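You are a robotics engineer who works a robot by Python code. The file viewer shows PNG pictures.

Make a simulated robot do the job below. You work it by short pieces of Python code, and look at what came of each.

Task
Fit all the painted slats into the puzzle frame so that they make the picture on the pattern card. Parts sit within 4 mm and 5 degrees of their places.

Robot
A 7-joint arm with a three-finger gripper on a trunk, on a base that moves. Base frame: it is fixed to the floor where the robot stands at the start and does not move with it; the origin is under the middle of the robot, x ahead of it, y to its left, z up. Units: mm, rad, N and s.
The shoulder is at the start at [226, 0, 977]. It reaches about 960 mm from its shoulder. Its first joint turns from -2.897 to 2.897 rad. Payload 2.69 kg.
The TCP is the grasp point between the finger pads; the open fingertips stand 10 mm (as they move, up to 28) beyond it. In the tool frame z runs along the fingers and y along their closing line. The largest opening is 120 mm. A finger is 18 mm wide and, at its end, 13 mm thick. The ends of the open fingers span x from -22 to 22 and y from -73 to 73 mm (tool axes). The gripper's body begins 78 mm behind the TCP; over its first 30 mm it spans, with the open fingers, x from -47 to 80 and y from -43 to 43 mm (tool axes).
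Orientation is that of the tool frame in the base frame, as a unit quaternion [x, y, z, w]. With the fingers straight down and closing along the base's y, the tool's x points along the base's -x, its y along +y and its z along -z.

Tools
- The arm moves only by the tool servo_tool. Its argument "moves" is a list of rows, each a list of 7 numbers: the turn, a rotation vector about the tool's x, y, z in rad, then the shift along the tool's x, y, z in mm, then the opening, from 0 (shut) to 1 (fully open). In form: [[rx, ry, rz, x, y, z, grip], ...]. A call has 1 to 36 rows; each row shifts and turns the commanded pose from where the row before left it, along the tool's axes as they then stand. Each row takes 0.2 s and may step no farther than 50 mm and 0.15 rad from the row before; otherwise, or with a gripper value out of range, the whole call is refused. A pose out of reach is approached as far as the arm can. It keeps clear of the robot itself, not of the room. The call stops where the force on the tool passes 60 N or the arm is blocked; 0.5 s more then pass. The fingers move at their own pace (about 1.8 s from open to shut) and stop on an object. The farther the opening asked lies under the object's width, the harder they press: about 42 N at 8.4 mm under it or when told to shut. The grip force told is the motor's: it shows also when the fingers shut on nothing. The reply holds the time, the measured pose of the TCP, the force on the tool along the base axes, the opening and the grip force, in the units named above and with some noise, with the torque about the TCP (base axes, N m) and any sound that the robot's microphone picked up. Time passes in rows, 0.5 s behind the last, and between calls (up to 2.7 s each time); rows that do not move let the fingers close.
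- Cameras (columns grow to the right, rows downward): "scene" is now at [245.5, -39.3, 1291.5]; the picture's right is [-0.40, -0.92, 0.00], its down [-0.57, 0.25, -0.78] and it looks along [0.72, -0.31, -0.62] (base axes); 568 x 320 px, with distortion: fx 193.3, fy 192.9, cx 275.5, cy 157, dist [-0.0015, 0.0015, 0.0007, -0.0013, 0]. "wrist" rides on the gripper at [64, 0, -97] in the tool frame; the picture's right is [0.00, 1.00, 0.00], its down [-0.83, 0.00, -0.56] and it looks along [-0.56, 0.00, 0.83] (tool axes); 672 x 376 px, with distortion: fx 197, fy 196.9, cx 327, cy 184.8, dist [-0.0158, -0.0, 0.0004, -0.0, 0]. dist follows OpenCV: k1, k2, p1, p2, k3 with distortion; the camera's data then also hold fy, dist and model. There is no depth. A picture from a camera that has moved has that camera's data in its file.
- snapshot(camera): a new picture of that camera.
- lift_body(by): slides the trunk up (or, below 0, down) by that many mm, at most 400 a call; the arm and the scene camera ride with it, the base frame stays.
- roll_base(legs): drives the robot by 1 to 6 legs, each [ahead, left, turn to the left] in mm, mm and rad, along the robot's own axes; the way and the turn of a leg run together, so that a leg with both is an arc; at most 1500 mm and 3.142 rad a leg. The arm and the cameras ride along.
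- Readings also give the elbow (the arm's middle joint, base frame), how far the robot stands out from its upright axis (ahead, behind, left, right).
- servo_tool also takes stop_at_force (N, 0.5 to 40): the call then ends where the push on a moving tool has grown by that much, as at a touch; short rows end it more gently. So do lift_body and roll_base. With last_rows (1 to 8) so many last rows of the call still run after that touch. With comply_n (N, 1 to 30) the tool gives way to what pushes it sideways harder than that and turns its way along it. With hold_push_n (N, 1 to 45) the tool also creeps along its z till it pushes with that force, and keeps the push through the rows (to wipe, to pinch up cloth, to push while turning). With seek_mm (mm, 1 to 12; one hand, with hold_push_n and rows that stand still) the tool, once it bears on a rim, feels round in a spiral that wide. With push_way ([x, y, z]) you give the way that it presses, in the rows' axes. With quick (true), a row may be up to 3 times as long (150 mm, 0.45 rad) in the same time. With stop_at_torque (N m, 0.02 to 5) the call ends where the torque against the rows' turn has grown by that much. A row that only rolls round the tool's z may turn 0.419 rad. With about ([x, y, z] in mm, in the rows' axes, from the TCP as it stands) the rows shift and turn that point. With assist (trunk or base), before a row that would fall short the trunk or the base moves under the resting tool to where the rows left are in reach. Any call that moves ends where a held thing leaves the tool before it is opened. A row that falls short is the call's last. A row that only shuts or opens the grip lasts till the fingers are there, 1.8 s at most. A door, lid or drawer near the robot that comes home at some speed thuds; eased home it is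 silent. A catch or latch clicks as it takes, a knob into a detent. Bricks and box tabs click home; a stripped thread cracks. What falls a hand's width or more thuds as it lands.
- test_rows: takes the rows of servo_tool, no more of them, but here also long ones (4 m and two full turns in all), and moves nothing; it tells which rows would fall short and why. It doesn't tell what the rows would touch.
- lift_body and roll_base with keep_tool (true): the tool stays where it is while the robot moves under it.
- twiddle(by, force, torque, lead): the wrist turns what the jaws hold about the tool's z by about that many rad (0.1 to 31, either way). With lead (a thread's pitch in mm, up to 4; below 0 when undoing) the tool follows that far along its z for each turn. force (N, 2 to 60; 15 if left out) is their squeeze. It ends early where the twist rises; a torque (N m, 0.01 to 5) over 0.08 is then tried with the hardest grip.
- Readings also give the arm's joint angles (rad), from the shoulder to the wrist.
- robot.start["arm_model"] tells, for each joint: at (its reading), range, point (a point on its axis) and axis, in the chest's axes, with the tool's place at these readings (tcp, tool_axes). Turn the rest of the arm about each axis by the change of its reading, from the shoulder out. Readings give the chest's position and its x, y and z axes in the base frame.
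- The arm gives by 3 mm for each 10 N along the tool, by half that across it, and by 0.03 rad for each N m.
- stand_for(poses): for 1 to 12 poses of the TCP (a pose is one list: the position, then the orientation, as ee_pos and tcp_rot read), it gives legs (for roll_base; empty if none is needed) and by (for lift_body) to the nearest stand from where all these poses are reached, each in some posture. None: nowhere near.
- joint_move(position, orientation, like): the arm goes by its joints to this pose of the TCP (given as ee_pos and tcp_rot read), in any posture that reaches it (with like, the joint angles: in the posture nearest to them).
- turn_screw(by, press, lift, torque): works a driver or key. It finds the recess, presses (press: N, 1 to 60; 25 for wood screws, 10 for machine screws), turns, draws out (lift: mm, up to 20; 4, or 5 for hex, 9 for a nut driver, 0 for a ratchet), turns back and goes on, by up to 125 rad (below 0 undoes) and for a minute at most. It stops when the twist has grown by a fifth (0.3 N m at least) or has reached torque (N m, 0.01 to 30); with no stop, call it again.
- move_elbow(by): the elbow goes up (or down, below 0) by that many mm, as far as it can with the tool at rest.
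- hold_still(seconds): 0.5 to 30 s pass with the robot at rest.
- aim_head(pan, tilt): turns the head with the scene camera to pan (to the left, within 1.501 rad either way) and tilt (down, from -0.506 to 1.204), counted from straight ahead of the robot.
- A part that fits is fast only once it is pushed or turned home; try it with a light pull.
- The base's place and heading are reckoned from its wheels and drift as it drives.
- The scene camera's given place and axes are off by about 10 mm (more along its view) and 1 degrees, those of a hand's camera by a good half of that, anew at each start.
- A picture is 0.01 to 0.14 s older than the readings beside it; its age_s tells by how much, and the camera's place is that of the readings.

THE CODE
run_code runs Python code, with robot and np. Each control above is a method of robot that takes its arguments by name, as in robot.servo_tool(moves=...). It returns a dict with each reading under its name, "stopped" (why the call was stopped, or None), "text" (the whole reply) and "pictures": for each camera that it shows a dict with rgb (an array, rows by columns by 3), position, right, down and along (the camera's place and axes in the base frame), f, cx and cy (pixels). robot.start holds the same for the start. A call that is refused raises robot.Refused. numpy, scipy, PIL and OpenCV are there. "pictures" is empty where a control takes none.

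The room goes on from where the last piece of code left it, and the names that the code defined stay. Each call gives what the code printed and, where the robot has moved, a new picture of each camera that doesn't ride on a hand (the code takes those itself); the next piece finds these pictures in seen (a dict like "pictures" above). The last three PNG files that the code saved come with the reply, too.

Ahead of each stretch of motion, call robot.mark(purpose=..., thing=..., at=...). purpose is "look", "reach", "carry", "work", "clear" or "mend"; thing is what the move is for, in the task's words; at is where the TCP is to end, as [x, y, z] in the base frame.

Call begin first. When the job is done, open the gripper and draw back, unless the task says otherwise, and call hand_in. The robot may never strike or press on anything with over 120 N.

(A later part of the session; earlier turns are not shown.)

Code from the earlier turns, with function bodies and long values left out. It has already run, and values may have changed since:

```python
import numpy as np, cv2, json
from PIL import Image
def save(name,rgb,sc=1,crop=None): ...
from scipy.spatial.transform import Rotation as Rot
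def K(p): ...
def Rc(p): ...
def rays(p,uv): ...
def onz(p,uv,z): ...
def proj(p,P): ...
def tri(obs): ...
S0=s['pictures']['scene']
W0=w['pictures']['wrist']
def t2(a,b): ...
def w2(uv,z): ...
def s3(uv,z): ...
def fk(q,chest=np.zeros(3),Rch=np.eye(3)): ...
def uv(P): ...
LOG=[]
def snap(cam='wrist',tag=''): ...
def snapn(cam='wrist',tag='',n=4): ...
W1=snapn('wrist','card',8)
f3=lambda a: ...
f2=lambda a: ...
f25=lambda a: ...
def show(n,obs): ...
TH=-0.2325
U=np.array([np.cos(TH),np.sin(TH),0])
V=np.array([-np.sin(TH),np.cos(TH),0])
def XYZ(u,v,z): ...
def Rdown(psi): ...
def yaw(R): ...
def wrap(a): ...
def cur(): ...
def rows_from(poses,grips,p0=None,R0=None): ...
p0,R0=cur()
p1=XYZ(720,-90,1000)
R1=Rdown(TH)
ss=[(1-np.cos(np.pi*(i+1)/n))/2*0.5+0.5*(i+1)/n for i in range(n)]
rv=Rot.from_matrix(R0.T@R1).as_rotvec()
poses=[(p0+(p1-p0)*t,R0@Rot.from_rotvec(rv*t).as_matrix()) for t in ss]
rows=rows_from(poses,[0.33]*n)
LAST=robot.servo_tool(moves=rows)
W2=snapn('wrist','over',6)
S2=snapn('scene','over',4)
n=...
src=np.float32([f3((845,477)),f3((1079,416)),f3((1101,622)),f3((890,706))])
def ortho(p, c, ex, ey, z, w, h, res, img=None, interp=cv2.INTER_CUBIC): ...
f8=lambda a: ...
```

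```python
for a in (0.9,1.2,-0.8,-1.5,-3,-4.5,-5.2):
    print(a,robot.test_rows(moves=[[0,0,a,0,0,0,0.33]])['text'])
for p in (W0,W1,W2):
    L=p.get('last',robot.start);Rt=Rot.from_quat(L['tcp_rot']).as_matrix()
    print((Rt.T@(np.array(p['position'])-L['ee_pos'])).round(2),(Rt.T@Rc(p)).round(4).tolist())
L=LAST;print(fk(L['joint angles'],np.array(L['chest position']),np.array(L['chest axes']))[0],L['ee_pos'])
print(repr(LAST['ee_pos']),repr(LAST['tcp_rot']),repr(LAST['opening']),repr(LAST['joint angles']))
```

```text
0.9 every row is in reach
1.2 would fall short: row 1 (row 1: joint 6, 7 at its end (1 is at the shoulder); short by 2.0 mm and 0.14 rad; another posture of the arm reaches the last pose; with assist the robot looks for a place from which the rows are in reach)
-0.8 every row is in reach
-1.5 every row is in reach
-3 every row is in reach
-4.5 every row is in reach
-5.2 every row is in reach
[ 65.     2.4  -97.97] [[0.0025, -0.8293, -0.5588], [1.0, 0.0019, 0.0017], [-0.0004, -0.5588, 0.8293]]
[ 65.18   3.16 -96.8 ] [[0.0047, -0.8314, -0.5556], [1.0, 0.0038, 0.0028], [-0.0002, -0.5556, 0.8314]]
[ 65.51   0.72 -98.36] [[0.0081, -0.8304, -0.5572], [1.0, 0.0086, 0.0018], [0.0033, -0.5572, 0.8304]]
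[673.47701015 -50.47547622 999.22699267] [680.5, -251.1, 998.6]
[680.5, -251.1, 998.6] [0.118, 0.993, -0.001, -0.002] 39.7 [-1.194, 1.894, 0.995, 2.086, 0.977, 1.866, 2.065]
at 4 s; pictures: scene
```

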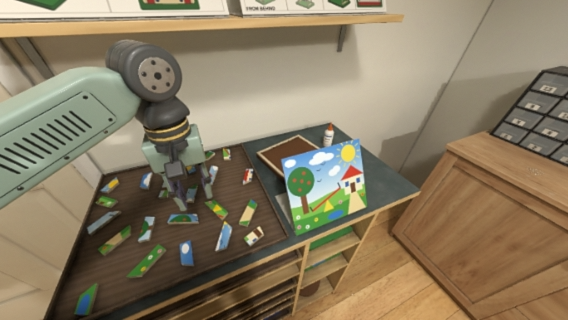

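```python
ZS=847.0
o2uv=lambda a:np.c_[850+(520-np.array(a,float)[:,1])/2,-170-(np.array(a,float)[:,0]-860)/2]
pa=np.float32([(592,830),(444,810),(484,796),(421,854),(244,677),(208,370),(742,600),(793,758),(968,674),(905,922),(250,838),(810,270),(1022,403),(925,90),(140,518),(236,468)])
pb=np.float32([(563,812),(410,794),(449,778),(386,838),(200,660),(150,343),(711,573),(767,733),(945,643),(883,899),(214,822),(772,224),(1000,357),(888,33),(86,494),(189,451)])
H21,_=cv2.findHomography(pa,pb,0);print(np.abs(cv2.perspectiveTransform(pa[None],H21)[0]-pb).max(0))
t21=lambda a:cv2.perspectiveTransform(np.float32(a)[None],H21)[0]
P1={'0L':[(586,777),(594,905),(542,878),(537,779)],'1M':[(694,881),(767,733),(796,790),(748,881)],'4R':[(938,886),(852,915),(836,869),(933,834)],
'6R':[(966,690),(871,806),(833,775),(945,643)],'6L':[(474,776),(380,863),(323,846),(443,738)],'6M':[(214,822),(215,937),(165,914),(163,852)],
'5M':[(757,712),(680,560),(735,560),(793,682)],'5R':[(302,611),(207,692),(173,652),(292,562)],'3M':[(86,494),(166,418),(222,436),(114,541)],
'5L':[(168,375),(75,300),(97,260),(197,337)],'2R':[(808,258),(745,415),(700,396),(772,224)],'2M':[(655,375),(610,520),(574,492),(600,400)],
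'0R':[(633,80),(655,245),(605,252),(586,100)],'2L':[(812,62),(745,125),(695,112),(782,28)],'3R':[(945,490),(1000,357),(1041,375),(995,487)],'4M':[(938,62),(912,190),(866,185),(888,33)],
'0M':t21([(357,290),(366,178),(416,170),(406,335)]),'1R':t21([(230,205),(180,265),(140,235),(203,130)]),'1L':t21([(538,599),(662,652),(666,710),(516,645)]),
'3L':t21([(386,700),(406,558),(452,580),(434,712)]),'4L':t21([(468,425),(490,245),(535,290),(515,440)])}
def uv2xy(a): a=np.array(a,float);return a[:,:1]*U[:2]+a[:,1:2]*V[:2]
POLY={k:uv2xy(o2uv(v)) for k,v in P1.items()}
def o_px(xy,c,ex,ey,w,h,res):
    d=np.array(xy)[:,:2]-np.array(c)[:2];return np.c_[(d@ex[:2]+w/2)*res-.5,(h/2-d@ey[:2])*res-.5]
def draw(im,px,col=(255,0,255),closed=True):
    cv2.polylines(im,[np.round(px*16).astype(np.int32)],closed,col,1,cv2.LINE_AA,4)
im=cv2.warpPerspective(np.array(Image.open('o2.png')),H21,(1720,1040))
im1=cv2.warpPerspective(ortho(S0,XYZ(850,-170,0),-V,U,840,860,520,2),np.eye(3),(1720,1040))
for k,v in POLY.items():
    px=o_px(v,XYZ(850,-170,0),-V,U,860,520,2);draw(im,px);cv2.putText(im,k,tuple(px[0].astype(int)),0,.6,(255,255,255),1)
save('o1.png',im[:,:1100])
save('o2.png',np.hstack([ortho(S0,XYZ(930,30,0),-V,U,840,200,280,3),ortho(W0,XYZ(950,50,0),-V,U,847,200,280,3)]))
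```

```text
[4.484009  5.9141846]
at 4 s; pictures: o1.png, o2.png
```

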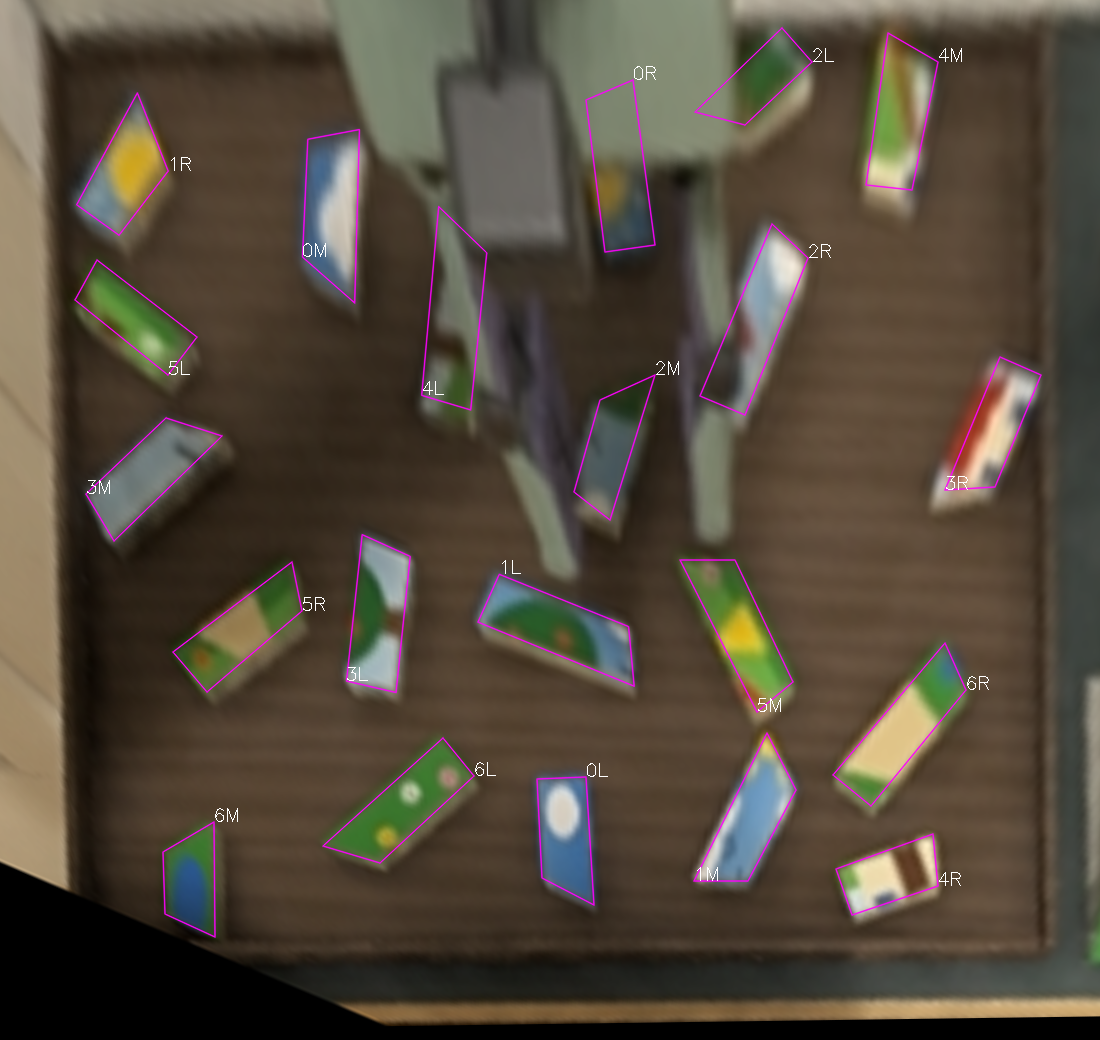

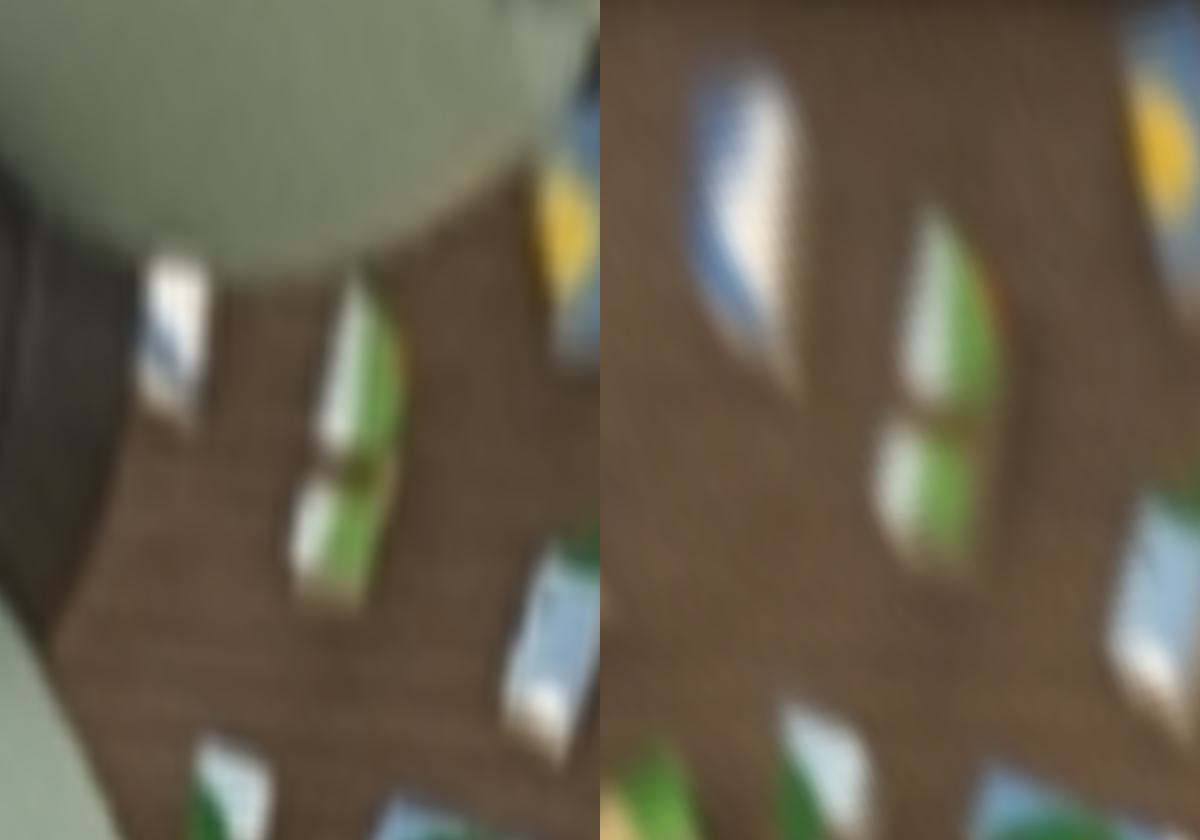

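```python
CT=np.array([65.2,2.1,-97.7])
CR=Rot.from_matrix([Rot.from_quat(p.get('last',robot.start)['tcp_rot']).as_matrix().T@Rc(p) for p in (W0,W1,W2)]).mean().as_matrix()
def toolpose(p):   # tool pose from the (given) camera pose
    R=Rc(p)@CR.T;return np.array(p['position'])-R@CT,R
def slat_frame(P):
    P=np.array(P)[:,:2];d=(P[1]-P[0])+(P[2]-P[3]);d/=np.linalg.norm(d);n=np.array([-d[1],d[0]])
    x=P@d;y=P@n;xc=(x[3]+x[2])/2*0.5+x.mean()*0.5
    return xc*d+y.mean()*n,np.arctan2(d[1],d[0])
def ease(n,acc=0.3):
    t=(np.arange(n)+.5)/n;v=np.minimum(1,np.minimum(t,1-t)/acc*0.75+0.25);return np.cumsum(v)/v.sum()
def bez(pts,r=40,N=400):
    pts=[np.array(q,float) for q in pts];out=[pts[0]]
    rs=r if hasattr(r,'__len__') else [r]*(len(pts)-2)
    for i in range(1,len(pts)-1):
        a,b,c=pts[i-1:i+2];la,lc=np.linalg.norm(b-a),np.linalg.norm(c-b)
        ra=min(rs[i-1],la*(0.5 if i>1 else 0.7));rc=min(rs[i-1],lc*(0.5 if i<len(pts)-2 else 0.7))
        A=b+(a-b)/la*ra;C=b+(c-b)/lc*rc
        out+=[(1-t)**2*A+2*t*(1-t)*b+t*t*C for t in np.linspace(0,1,25)]
    out.append(pts[-1]);out=np.array(out);d=np.r_[0,np.cumsum(np.linalg.norm(np.diff(out,axis=0),axis=1))]
    sN=np.linspace(0,d[-1],N);return np.c_[[np.interp(sN,d,out[:,k]) for k in range(3)]].T,sN
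def plan(p0,R0,pts,R1,dpsi=None,rot_span=(0,0),vmax=42,wmax=0.14,r=40,nmin=2):
    # rot_span: mm at the start / end of the path in which the hand does not turn
    P,sN=bez([p0]+list(pts),r);Lt=sN[-1]
    if dpsi is None: dpsi=wrap(yaw(R1)-yaw(R0))
    Rz=lambda a:Rot.from_rotvec([0,0,a]).as_matrix()
    res=Rot.from_matrix((Rz(dpsi)@R0).T@R1).as_rotvec()
    t=np.clip((sN-rot_span[0])/max(Lt-rot_span[0]-rot_span[1],1e-6),0,1);t=0.7*t+0.3*(3*t*t-2*t**3)
    Rs=lambda t:Rz(dpsi*t)@R0@Rot.from_rotvec(res*t).as_matrix()
    ang=np.hypot(abs(dpsi),np.linalg.norm(res))
    near=np.minimum(sN,Lt-sN)[1:];vloc=np.minimum(vmax,12+near*0.9)
    c=np.r_[0,np.cumsum(np.maximum(np.diff(sN)/vloc,np.diff(t)*ang/wmax))]
    n=max(nmin,int(np.ceil(c[-1])));cc=np.linspace(0,c[-1],n+1)[1:]
    return [(np.array([np.interp(x,c,P[:,k]) for k in range(3)]),Rs(np.interp(x,c,t))) for x in cc]
def report(r):
    print('t',r['clock'],'stop',r['stopped'],'ee',r['ee_pos'],'F',r['wrist_force'],'open',r['opening'],'grip',r['grasp_force'],'q',r['joint angles'],'elbow uv',uv(r['elbow'])[0],'chest',r['chest position'])
    ex=[l for l in r['text'].split('\n') if l.split(':')[0] not in('clock','ee_pos','tcp_rot','wrist_force','torque','opening','grasp_force','joint angles','elbow','trunk travel left (down, up)','robot x, y, heading','stands out','chest position','chest axes','head pan, tilt',"joints allow a turn about the tool's z of")]
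    if ex: print('  !!',ex)
def run(rows,**kw):
    global LAST
    for i in range(0,len(rows),36):
        LAST=robot.servo_tool(moves=rows[i:i+36],**kw);report(LAST)
        if LAST['stopped']: break
    return LAST
c,a=slat_frame(POLY['0L']);p0,R0=toolpose(W2)
p1=np.r_[c,904];R1=Rdown(a+np.pi)
poses=plan(p0,R0,[p1+[0,0,25],p1],R1);rows=rows_from(poses,[0.33]*len(poses),p0,R0);print(len(rows),robot.test_rows(moves=rows)['text'])
robot.mark(purpose='reach',thing='top left slat (small cloud)',at=p1.tolist())
run(rows);W3=snapn('wrist','hover0L',4);print(p1,toolpose(W3),Rot.from_matrix(R1.T@toolpose(W3)[1]).as_rotvec())
save('w.png',W3['rgb'],2.5)
```

```text
5 every row is in reach
t 5.8 stop None ee [671.3, -180.3, 904.1] F [-0.6, -0.1, -0.8] open 39.7 grip 0.1 q [-1.478, 1.827, 1.161, 2.299, 1.114, 1.693, 2.182] elbow uv [ 448.  236. 1081.] chest [254.6, -166.1, 977.2]
[ 670.72480184 -181.69635954  904.        ] (array([ 672.06380666, -181.89610779,  903.44860335]), array([[-0.98471414,  0.17412363,  0.00436135],
       [ 0.17414842,  0.98470019,  0.00615394],
       [-0.00322308,  0.00681939, -0.99997155]])) [-0.00681988 -0.00322221 -0.00026292]
at 6 s; pictures: scene, w.png
```

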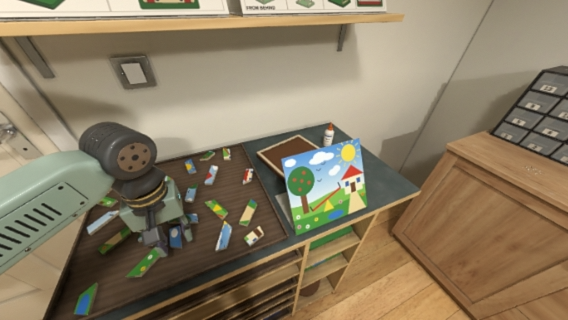

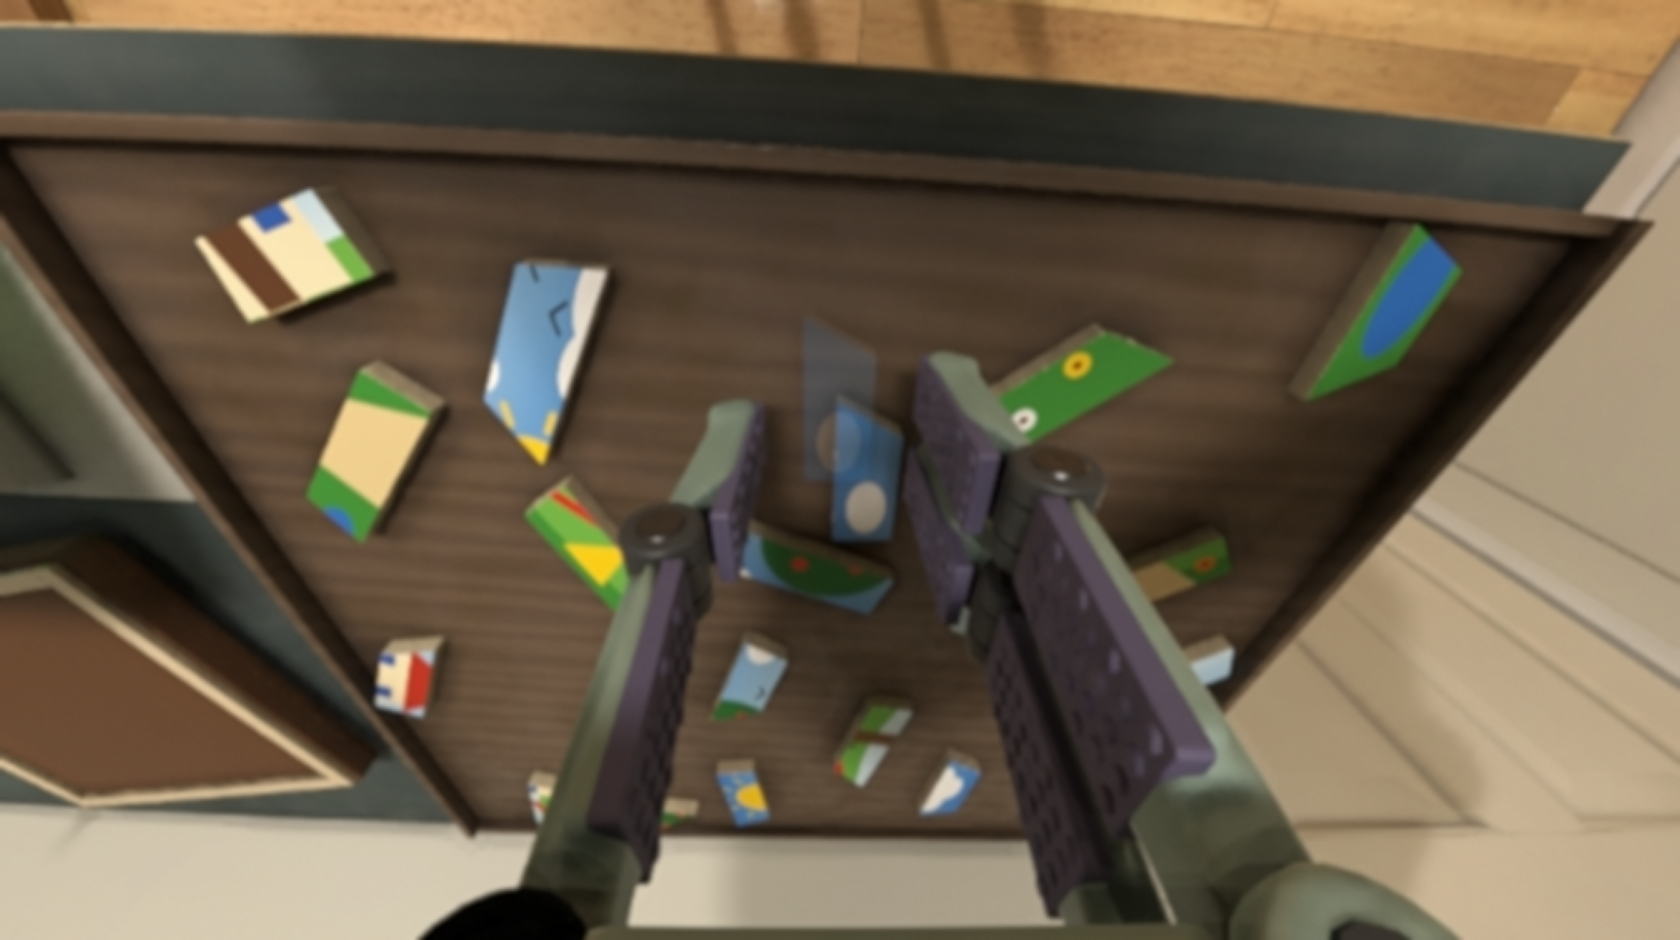

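```python
print([q[0] for q in W3['poses']])
ps=[robot.snapshot(camera='wrist') for i in range(3)]
print([ (r['pictures']['wrist']['age_s'],r['pictures']['wrist']['position']) for r in ps])
c,a=slat_frame(POLY['0L'])
ims=[]
for p in [W2,W3]+[r['pictures']['wrist'] for r in ps[::2]]:
    im=ortho(p,c+10*U[:2],-V,U,ZS,110,150,4);draw(im,o_px(POLY['0L'],c+10*U[:2],-V,U,110,150,4));ims.append(im)
save('o1.png',np.hstack(ims))
S3=snapn('scene','h',2);save('s.png',S3['rgb'],5,(60,140,290,320))
```

```text
[array([ 607.8, -169. , 1000.8]), array([ 607.8, -169.1, 1001. ]), array([ 607.8, -169.1, 1001. ]), array([ 607.8, -169.1, 1001. ])]
[(0.04, array([ 607.8, -169.1, 1001. ])), (0.04, array([ 607.8, -169.1, 1001. ])), (0.04, array([ 607.8, -169.1, 1001. ]))]
at 6 s; pictures: o1.png, s.png
```

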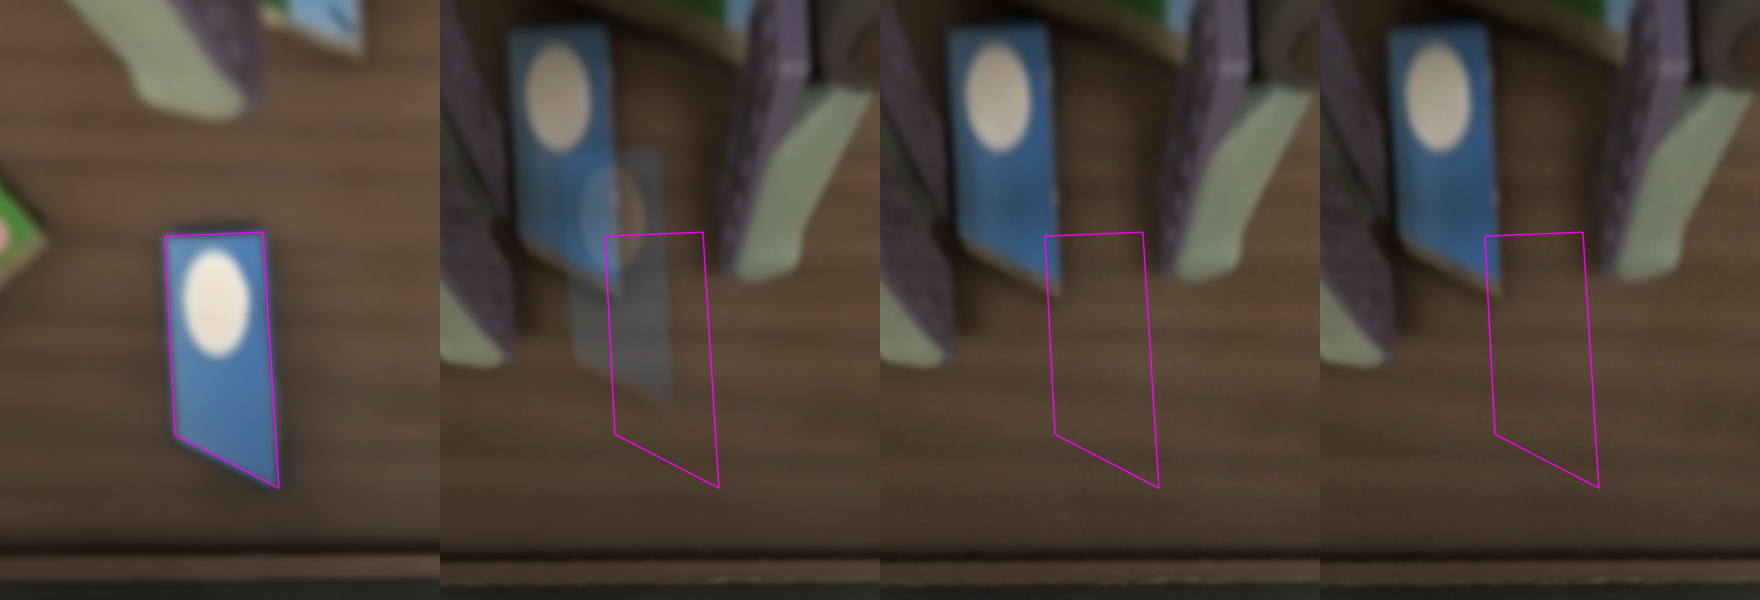

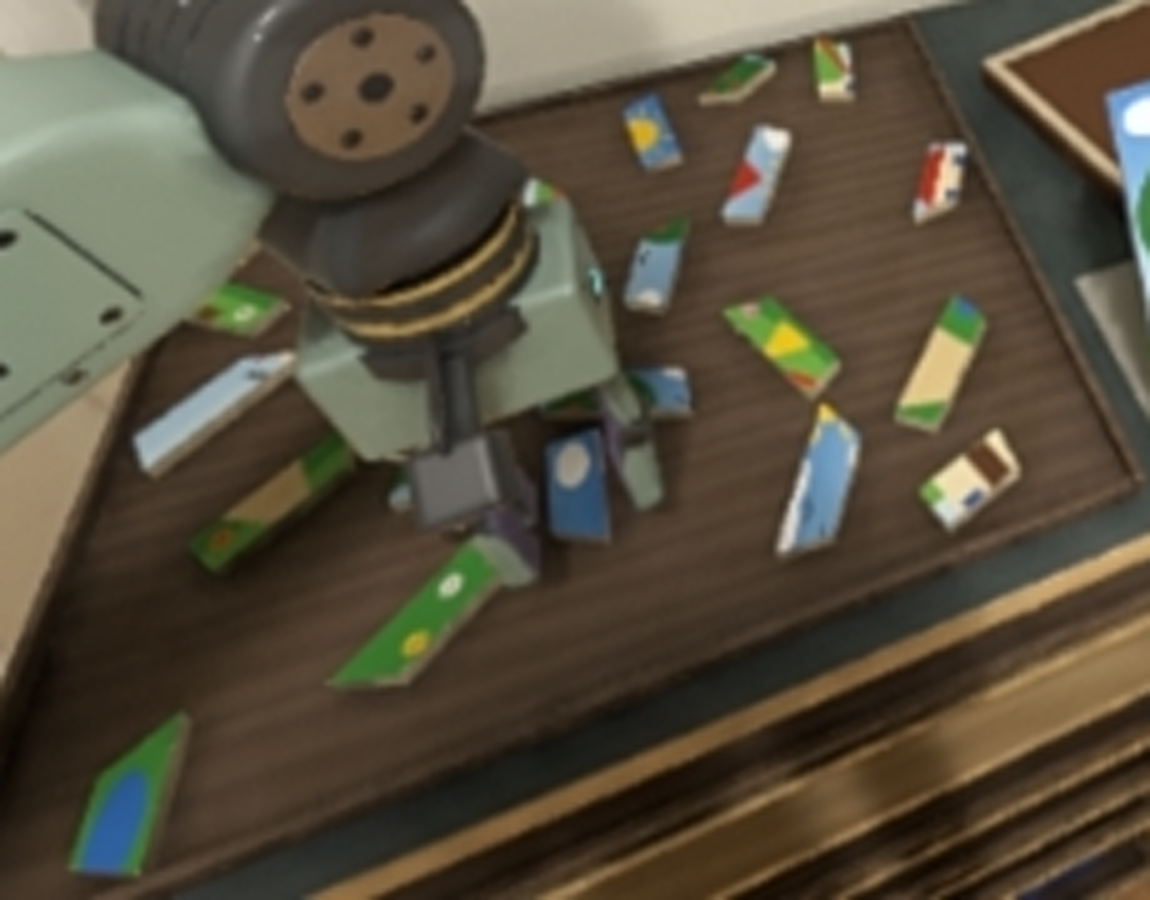

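```python
from scipy.ndimage import map_coordinates,spline_filter,gaussian_filter1d,gaussian_filter
from scipy.special import ndtr
from scipy.optimize import least_squares
def snapn(cam='wrist',tag='',n=4):
    ps=[robot.snapshot(camera=cam)['pictures'][cam] for i in range(n+1)]
    g=lambda q:cv2.GaussianBlur(q['rgb'].astype(np.float32),(0,0),1.5)
    ref=g(ps[-1]);keep=[q for q in ps[1:] if np.abs(g(q)-ref).max()<14]
    if len(keep)<n: print('  frames differ',[float(np.abs(g(q)-ref).max().round()) for q in ps])
    p=dict(keep[-1]);p['f32']=np.mean([q['rgb'].astype(np.float32) for q in keep],0);p['rgb']=p['f32'].round().astype(np.uint8)
    p['tag']=tag;p['cam']=cam;p['last']={k:v for k,v in LAST.items() if k not in('pictures','text','arm_model')}
    LOG.append(p);return p
W3=snapn('wrist','hover0L',6)
# edge profile test: is the blur done in sRGB or linear light?
def prof(p,A,B,z,ss,n=30):
    t=np.linspace(.15,.85,n)[:,None];P=np.c_[A+(B-A)*t,np.full(n,z)];q=proj(p,P);q2=proj(p,P+np.r_[(B-A)/np.linalg.norm(B-A),0]*.1)
    d=q2-q;d/=np.linalg.norm(d,axis=1)[:,None];nn=np.c_[d[:,1],-d[:,0]]
    Q=q[:,None]+nn[:,None]*ss[None,:,None];im=p['rgb'].astype(float)
    return np.stack([map_coordinates(im[...,k],[Q[...,1],Q[...,0]],order=3) for k in range(3)],-1)
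raw=W3['rgb'].astype(float)
for row,c0,c1 in [(205,326,340),(185,326,340),(200,350,364)]: print(raw[row,c0:c1].T.astype(int))
print(W2['rgb'][72,212:226].T, W2['rgb'][232:246,195].T)
```

```text
[[ 53  52  50  47  43  44  58  69  65  56  56  74 115 154]
 [ 40  40  38  35  32  37  57  78  84  84  84  94 124 152]
 [ 28  28  27  25  23  32  60  91 108 114 114 117 134 148]]
[[ 71  68  66  62  59  56  53  56  59  55  52  50  50  50]
 [ 55  53  51  48  46  45  45  57  71  78  81  82  83  83]
 [ 41  39  37  34  33  34  41  63  89 105 113 116 116 116]]
[[177 175 167 144 102  68  58  50  38  29  31  43  54  57]
 [166 165 160 143 111  86  78  66  46  28  26  35  45  49]
 [150 150 149 139 117 100  94  80  53  30  24  33  46  51]]
[[108 107 106 104 102 102 127 187 241 254 241 197 149 121]
 [ 87  86  85  84  82  82 108 168 221 236 215 167 115  85]
 [ 68  68  67  66  64  62  82 134 180 191 172 129  82  58]] [[194 216 227 231 227 212 185 150 121 106 104 106 107 107]
 [168 189 199 203 199 183 156 121  90  73  70  71  72  72]
 [130 148 156 160 157 144 119  87  59  46  43  44  45  45]]
at 6 s; pictures: none, as the robot has not moved
```

```python
lib='''
SIG=1.25;TAN=np.array([1,.82,.6]);TAN=TAN/np.linalg.norm(TAN)
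HE=np.zeros(6)
def cal(p,he=None):
    he=HE if he is None else he
    q=dict(p);R=Rc(p);R2=R@Rot.from_rotvec(he[:3]).as_matrix()
    q['position']=np.array(p['position'],float)+R@he[3:];q['right'],q['down'],q['along']=R2.T;return q
def coef(p):
    if 'coef' not in p:
        im=p['f32'] if 'f32' in p else p['rgb'].astype(np.float32)
        p['coef']=[spline_filter(im[...,k].astype(np.float64),3) for k in range(3)]
    return p['coef']
def samp(p,Q): return np.stack([map_coordinates(c,[Q[...,1],Q[...,0]],order=3,prefilter=False,mode='nearest') for c in coef(p)],-1)
def edge_fit(p,A,B,z,thick=8,search=2.5,mask=None,trim=2.5,ends=None):
    """top edge A->B (xy), material on the right of A->B seen from above (clockwise outline). Returns image points on the fitted edge."""
    A=np.r_[A[:2],z if len(A)<3 else A[2]];B=np.r_[B[:2],z if len(B)<3 else B[2]];L=np.linalg.norm(B-A);d=(B-A)/L;no=np.array([-d[1],d[0],0])
    qq=proj(p,[A,B]);n=int(np.clip(np.linalg.norm(qq[0]-qq[1])/1.2,6,70))
    t=np.linspace(trim/L,1-trim/L,n);P=A+(B-A)*t[:,None]
    q=proj(p,P);e=proj(p,P+d*.1)-q;e/=np.linalg.norm(e,axis=1)[:,None];nn=np.c_[e[:,1],-e[:,0]]
    sc=((proj(p,P+no*.1)-q)*nn).sum(1)*10;nn*=np.sign(sc)[:,None];sc=abs(sc)
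    w=np.maximum(((proj(p,P-[0,0,thick])-q)*nn).sum(1),0)
    ok=(q[:,0]>6)&(q[:,0]<665)&(q[:,1]>6)&(q[:,1]<369)&((P-p['position'])@Rc(p)[:,2]>20)
    if mask is not None:
        qi=np.clip(q.round().astype(int),0,[671,375]);ok&=~mask[qi[:,1],qi[:,0]]
    if ends is not None: ok&=ends(P)
    if ok.sum()<5: return None
    t,q,nn,w,sc=t[ok],q[ok],nn[ok],w[ok],sc[ok];tt=(t-t[0])/(t[-1]-t[0]);n=len(t);ar=np.arange(n)
    S=search+8;ss=np.arange(-S,S+.01,.25);I=samp(p,q[:,None]+nn[:,None]*ss[None,:,None])
    G=np.linalg.norm(np.gradient(I,axis=1),axis=2)**0.7
    gs=np.arange(-search,search+.01,.25);D0,D1=np.meshgrid(gs,gs,indexing='ij');D=D0[...,None]*(1-tt)+D1[...,None]*tt
    ix=lambda D:np.clip(((D+S)*4).round().astype(int),0,len(ss)-1)
    sco=(G[ar,ix(D)]+np.where((w>2.5)&(w<7),.4,0)*G[ar,ix(D+w)]).mean(-1)*np.exp(-.05*((D0-D1)/max(1.5,0.04*n))**2)
    i,j=np.unravel_index(sco.argmax(),sco.shape);dl=gs[i]*(1-tt)+gs[j]*tt
    for it in range(2):
        s2=np.arange(-3.5,8.1,.5);I=samp(p,q[:,None]+nn[:,None]*(dl[:,None]+s2)[...,None])
        three=(w>0.25)&(w<4.5);W=(s2[None]<=np.where(three,3+w,np.where(w>=4.5,2.5,3.0))[:,None]).astype(float)
        ds=np.arange(-1.5,1.51,.1);x=s2[None,None]-ds[None,:,None]
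        F1=ndtr(x/SIG)*np.ones((n,1,1));F2=np.where(three[:,None,None],ndtr((x-w[:,None,None])/SIG),F1)
        Bm=np.stack([1-F1,F2],-1)*W[:,None,:,None];Y=I[:,None]*W[:,None,:,None];sd=((F1-F2)*W[:,None])[...,None]
        Pi=np.linalg.inv(np.einsum('ndsi,ndsj->ndij',Bm,Bm)+1e-9*np.eye(2))
        rem=lambda Z:Z-np.einsum('ndsi,ndij,ndtj,ndtc->ndsc',Bm,Pi,Bm,Z,optimize=True)
        Yr=rem(np.broadcast_to(Y,(n,len(ds))+Y.shape[2:]));sr=rem(sd)*TAN;lam=0.004
        k=((Yr*sr).sum((2,3))+lam*120)/((sr*sr).sum((2,3))+lam);k=np.clip(k,25,260)
        Rr=((Yr-k[...,None,None]*sr)**2).sum((2,3))+np.where(three[:,None],lam*(k-120)**2,0)
        C=np.log(Rr+120)
        g2=np.arange(-1,1.01,.04);E0,E1=np.meshgrid(g2,g2,indexing='ij');E=(E0[...,None]*(1-tt)+E1[...,None]*tt+1.5)*10
        lo=np.floor(E).astype(int);fr=E-lo;tot=(C[ar,lo]*(1-fr)+C[ar,lo+1]*fr).mean(-1)
        i,j=np.unravel_index(tot.argmin(),tot.shape);dl=dl+g2[i]*(1-tt)+g2[j]*tt
    qual=float(np.mean((C[:,8]+C[:,22])/2-C[:,15]))
    return dict(q=q+nn*dl[:,None],nn=nn,qual=qual,sc=float(sc.mean()),w=float(w.mean()),n=n,len=float((t[-1]-t[0])*L),off=(dl/sc)[[0,-1]])
def line_of(P):
    c=P.mean(0);d=np.linalg.svd(P-c)[2][0];return c,d
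def cross2(a,b): return a[0]*b[1]-a[1]*b[0]
def meet(l1,l2): return l1[0]+l1[1]*cross2(l2[0]-l1[0],l2[1])/cross2(l1[1],l2[1])
def poly_fit(p,P,z,thick=8,mask=None,search=(3,1.5)):
    P=np.array(P,float)
    for se in search:
        E=[edge_fit(p,P[i],P[(i+1)%4],z,thick,se,mask) for i in range(4)]
        ls=[line_of(onz(p,e['q'],z)[:,:2]) if e is not None else line_of(P[[i,(i+1)%4]]) for i,e in enumerate(E)]
        for i in (0,2):
            if E[i] is not None and E[2-i] is not None and E[i]['len']<0.5*E[2-i]['len']: ls[i]=(ls[i][0],ls[2-i][1])
        P=np.array([meet(ls[i-1],ls[i]) for i in range(4)])
    return P,E
def shift_search(p,P,z,rng=6,ang=0.08,mask=None,step=1.0):
    """coarse rigid search of an outline on the gradient picture"""
    if 'G' not in p:
        im=p['rgb'].astype(np.float32);p['G']=(np.gradient(im,axis=1),np.gradient(im,axis=0))
    P=np.array(P,float);c=P.mean(0);pts=[];nr=[]
    for i in range(4):
        A,B=P[i],P[(i+1)%4];L=np.linalg.norm(B-A)
        for t in np.linspace(.1,.9,max(4,int(L/3))): pts.append(A+(B-A)*t);nr.append((B-A)/L)
    pts=np.array(pts)-c;nr=np.array(nr);g=np.arange(-rng,rng+.01,step);T=np.stack(np.meshgrid(g,g),-1).reshape(-1,2);best=(-1,)
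    for a in np.arange(-ang,ang+.001,.02):
        R=np.array([[np.cos(a),-np.sin(a)],[np.sin(a),np.cos(a)]]);b=pts@R.T+c
        e=proj(p,np.c_[b+nr@R.T*.1,np.full(len(b),z)])-proj(p,np.c_[b,np.full(len(b),z)]);e/=np.linalg.norm(e,axis=1)[:,None]
        X=(b[None]+T[:,None]).reshape(-1,2);q=proj(p,np.c_[X,np.full(len(X),z)]).reshape(len(T),-1,2).astype(np.float32)
        gx=cv2.remap(p['G'][0],q[...,0],q[...,1],cv2.INTER_LINEAR);gy=cv2.remap(p['G'][1],q[...,0],q[...,1],cv2.INTER_LINEAR)
        v=np.linalg.norm(gx*e[None,:,1,None]-gy*e[None,:,0,None],axis=2)**.6
        if mask is not None:
            qi=np.clip(q.round().astype(int),0,[671,375]);v=np.where(mask[qi[...,1],qi[...,0]],1.5,v)
        v=v.mean(1);k=v.argmax()
        if v[k]>best[0]: best=(v[k],(P-c)@R.T+c+T[k])
    return best[1],best[0]
def dims(P):
    c,a=slat_frame(P);d=np.array([np.cos(a),np.sin(a)]);n=np.array([-d[1],d[0]]);return np.c_[(P[:,:2]-c)@d,(P[:,:2]-c)@n]
'''
open('lib1.py','w').write(lib);exec(lib)
def mk(polys,sc=2.5,dil=3):
    m=np.zeros((376,672),np.uint8)
    for q in polys: cv2.fillPoly(m,[np.round(np.array(q)/sc).astype(np.int32)],1)
    return cv2.dilate(m,np.ones((2*dil+1,2*dil+1),np.uint8))>0
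M40=mk([[(710,408),(745,400),(766,405),(760,480),(740,578),(712,578),(710,610),(697,625),(650,880),(630,940),(500,940),(535,840),(630,585),(620,545),(630,515),(672,500),(705,445)],
 [(922,360),(945,350),(975,360),(985,385),(1030,445),(1070,448),(1105,475),(1100,510),(1225,715),(1340,940),(1050,940),(1025,840),(985,660),(968,640),(968,615),(950,622),(905,495),(905,452),(915,448)]])
POLY['0L']=POLY['0L']+52*U[:2]+24.5*V[:2]
ims=[];FIT={}
for k in ['0L','1M','4R','6R','6L','6M']:
    row=[]
    for nm,p in (('W2',W2),('W3',W3)):
        P0=POLY[k]-((52*U[:2]+24.5*V[:2]) if (k=='0L' and nm=='W2') else 0)
        P,v=shift_search(p,P0,ZS,5,0.06,M40);P,E=poly_fit(p,P,ZS,8,M40);FIT[k,nm]=(P,E)
        c,a=slat_frame(P);ex=np.array([np.cos(a),np.sin(a),0]);ey=np.array([-ex[1],ex[0],0])
        im=ortho(p,c,ex,ey,ZS,110,45,5);draw(im,o_px(P,c,ex,ey,110,45,5));row.append(im)
        print(k,nm,uv(np.r_[c,0])[0,:2],round(a,3),dims(P).round(1).tolist(),[None if e is None else round(e['qual'],1) for e in E])
    ims.append(np.hstack(row))
save('o1.png',np.vstack(ims))
```

```text
0L W2 [694. -22.] 2.963 [[-26.7, 12.5], [37.6, 12.5], [23.4, -12.5], [-27.0, -12.5]] [1.6, 1.7, 1.3, 0.7]
0L W3 [745.   2.] 2.968 [[-27.7, 12.4], [37.6, 11.7], [23.9, -11.7], [-27.2, -12.4]] [1.2, 1.0, 0.7, 1.0]
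1M W2 [ 699. -115.] -0.698 [[-39.5, 12.3], [44.2, 12.8], [25.3, -12.8], [-26.8, -12.3]] [1.1, 1.0, 1.5, 1.5]
1M W3 [ 697. -113.] -0.703 [[-38.9, 12.2], [43.6, 12.4], [25.4, -12.4], [-26.9, -12.2]] [2.0, 1.1, 1.7, 1.6]
4R W2 [ 672. -186.] 1.695 [[-20.0, 12.4], [25.0, 12.4], [24.9, -12.4], [-26.5, -12.4]] [1.4, 2.5, 1.5, 1.4]
4R W3 [ 670. -182.] 1.687 [[-19.9, 12.0], [24.5, 12.1], [24.6, -12.1], [-26.2, -12.0]] [1.3, 1.8, 1.7, 1.8]
6R W2 [ 747. -193.] 2.228 [[-32.8, 12.5], [40.8, 12.5], [43.6, -12.5], [-46.3, -12.5]] [1.4, 0.0, 1.1, 0.8]
6R W3 [ 745. -191.] 2.223 [[-32.0, 12.3], [41.1, 12.3], [41.5, -12.3], [-44.5, -12.3]] [1.4, 0.8, 1.4, 0.8]
6L W2 [706.  60.] 2.056 [[-38.6, 12.5], [26.9, 12.2], [42.7, -12.2], [-38.8, -12.5]] [0.8, 0.9, 0.7, 0.7]
6L W3 [704.  61.] 2.051 [[-36.3, 12.2], [26.4, 11.6], [41.2, -11.6], [-38.0, -12.2]] [0.5, 0.5, 0.9, None]
6M W2 [668. 166.] 2.926 [[-31.8, 12.6], [27.5, 10.8], [16.7, -10.8], [-15.2, -12.6]] [0.2, 1.3, 0.3, 0.8]
6M W3 [667. 165.] 2.969 [[-29.8, 12.2], [28.4, 10.9], [16.3, -10.9], [-15.8, -12.2]] [0.2, 1.8, 0.3, 1.1]
at 6 s; pictures: o1.png
```

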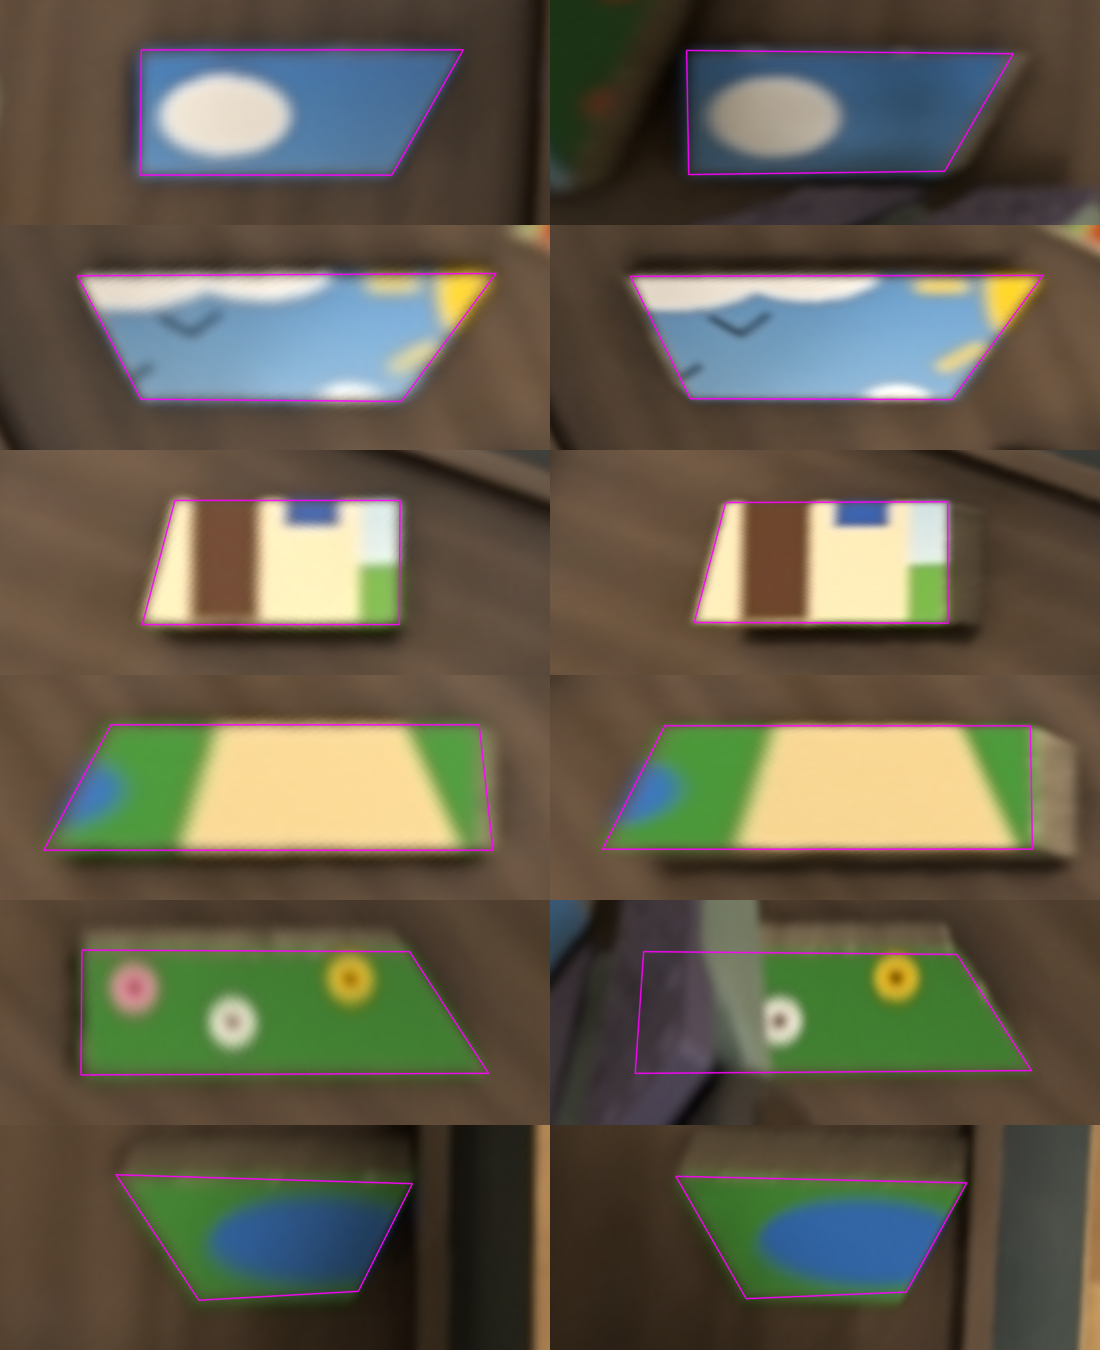

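```python
obs=[]
for k,idx in (('1M',[0,1,2,3]),('4R',[0,1,2,3]),('6R',[0,3]),('6L',[2]),('6M',[3])):
    for i in idx: obs.append([(W2,proj(W2,np.r_[FIT[k,'W2'][0][i],ZS])[0]),(W3,proj(W3,np.r_[FIT[k,'W3'][0][i],ZS])[0])])
obs+=[[(W2,f25((866,662))),(W3,f25((752,797))),(W1,f25((1115,741)))],[(W2,f25((1148,233))),(W3,f25((1076,365)))],[(W2,f25((1252,405))),(W3,f25((1206,565)))],
 [(W1,f25((1491,526))),(W2,f25((1320,254))),(W3,f25((1307,401)))],[(W1,f25((1021,604))),(W2,f25((605,413))),(W3,f25((361,541)))]]
def ba(x):
    he=np.r_[x[:3],0,0,0];cs={id(p):cal(p,he) for p in (W1,W2,W3)};r=[]
    for o in obs:
        X=np.mean([onz(cs[id(p)],[q],x[3])[0] for p,q in o[-2:]],0)
        for p,q in o: r+=list(proj(cs[id(p)],X)[0]-q)
    return np.r_[r,x[:3]/0.01*.3]
sol=least_squares(ba,[0,0,0,843],x_scale=[.01,.01,.01,5],loss='soft_l1',f_scale=.5);print(sol.x,np.std(sol.fun))
HE[:3]=sol.x[:3];ZN=sol.x[3]
for k in POLY: 
    if k!='0L': POLY[k]=onz(cal(W2),proj(W2,np.c_[POLY[k],np.full(4,ZS)]),ZN)[:,:2]
POLY['0L']=onz(cal(W3),proj(W3,np.c_[FIT['0L','W3'][0],np.full(4,ZS)]),ZN)[:,:2];ZS=ZN
def fingers(c,a,o,mode=0):
    R=Rdown(a+(np.pi if mode==0 else 0))[:2,:2]
    return [np.array(f)@R.T+c for f in ([(-9,-o/2),(9,-o/2),(9,-o/2-13),(-9,-o/2-13)],[(-22,o/2),(22,o/2),(22,o/2+13),(-22,o/2+13)])]
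def pdist(P,Q):
    def d(P,Q):
        pts=np.concatenate([P[i]+(P[(i+1)%len(P)]-P[i])*np.linspace(0,1,12)[:,None] for i in range(len(P))])
        return min(-cv2.pointPolygonTest(np.float32(Q),(float(x),float(y)),True) for x,y in pts)
    return min(d(P,Q),d(Q,P))
c,a=slat_frame(POLY['0L']);d=np.array([np.cos(a),np.sin(a)]);print(dims(POLY['0L']).round(1))
for dx in (0,-3,-6):
  for o in (40,34):
    print(dx,o,sorted([(round(min(pdist(f,POLY[k]) for f in fingers(c+dx*d,a,o)),1),k) for k in POLY if k!='0L'])[:3])
p=cal(W3);cc=XYZ(800,0,0);im=ortho(p,cc,-V,U,ZS,500,400,2.5)
for k in POLY: draw(im,o_px(POLY[k],cc,-V,U,500,400,2.5))
for f in fingers(c,a,34): draw(im,o_px(f,cc,-V,U,500,400,2.5),(255,255,0))
save('o1.png',im)
```

```text
[ 1.02499547e-02 -3.60751221e-03  2.06253892e-03  8.42561439e+02] 0.29380478389546894
[[-28.1  12.6]
 [ 38.1  12. ]
 [ 24.2 -12. ]
 [-27.6 -12.6]]
0 40 [(-6.5, '6L'), (18.6, '1L'), (26.7, '3L')]
0 34 [(-4.0, '6L'), (19.9, '1L'), (29.7, '3L')]
-3 40 [(-4.7, '6L'), (15.9, '1L'), (26.2, '3L')]
-3 34 [(-2.3, '6L'), (17.2, '1L'), (29.2, '3L')]
-6 40 [(-3.0, '6L'), (13.2, '1L'), (25.7, '3L')]
-6 34 [(-0.5, '6L'), (14.5, '1L'), (28.7, '3L')]
at 6 s; pictures: o1.png
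```

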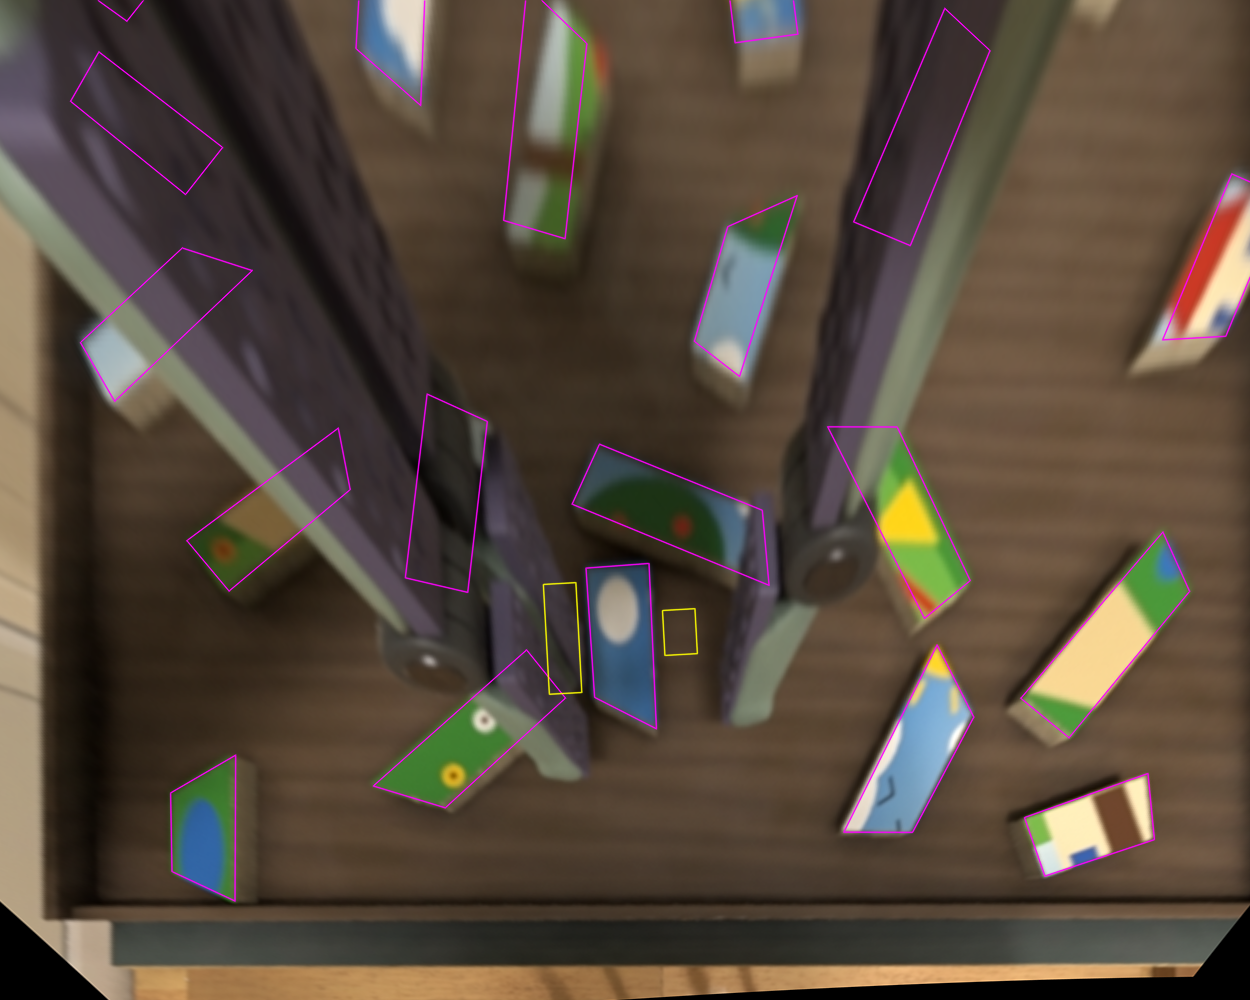

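```python
def grid(im,crop,sc,step=10):
    z=cv2.resize(im[crop[1]:crop[3],crop[0]:crop[2]],None,fx=sc,fy=sc,interpolation=cv2.INTER_CUBIC).copy()
    for x in range(-(-crop[0]//step)*step,crop[2],step):
        X=int((x-crop[0]+.5)*sc);cv2.line(z,(X,0),(X,8),(255,255,0));cv2.putText(z,str(x),(X-12,20),0,.4,(255,255,0))
    for y in range(-(-crop[1]//step)*step,crop[3],step):
        Y=int((y-crop[1]+.5)*sc);cv2.line(z,(0,Y),(8,Y),(255,255,0));cv2.putText(z,str(y),(10,Y+4),0,.4,(255,255,0))
    return z
def toolcam(he=None):
    q={k:W3[k] for k in('f','fy','cx','cy','dist')};q['position']=CT.copy();q['right'],q['down'],q['along']=CR.T;return cal(q,he)
br=lambda im,g=.7:(255*(im/255.)**g).astype(np.uint8)
crop=(240,130,450,260);z=grid(br(W3['rgb']),crop,8)
tc=toolcam()
for x0,x1,y in ((-9,9,-19.85),(4,22,19.85),(-22,-4,19.85)):
    q=proj(tc,[(x0,y,28),(x1,y,28),(x1,y,-10),(x0,y,-10)]);draw(z,(q-crop[:2]+.5)*8-.5,(0,255,255))
save('o1.png',z)
crop=(150,140,560,290);z=grid(br(W1['rgb']),crop,4,20)
for x0,x1,y in ((-9,9,-60.1),(4,22,60.1),(-22,-4,60.1)):
    q=proj(tc,[(x0,y,10),(x1,y,10),(x1,y,-28),(x0,y,-28)]);draw(z,(q-crop[:2]+.5)*4-.5,(0,255,255))
save('o2.png',z)
```

```text
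at 6 s; pictures: o1.png, o2.png
```

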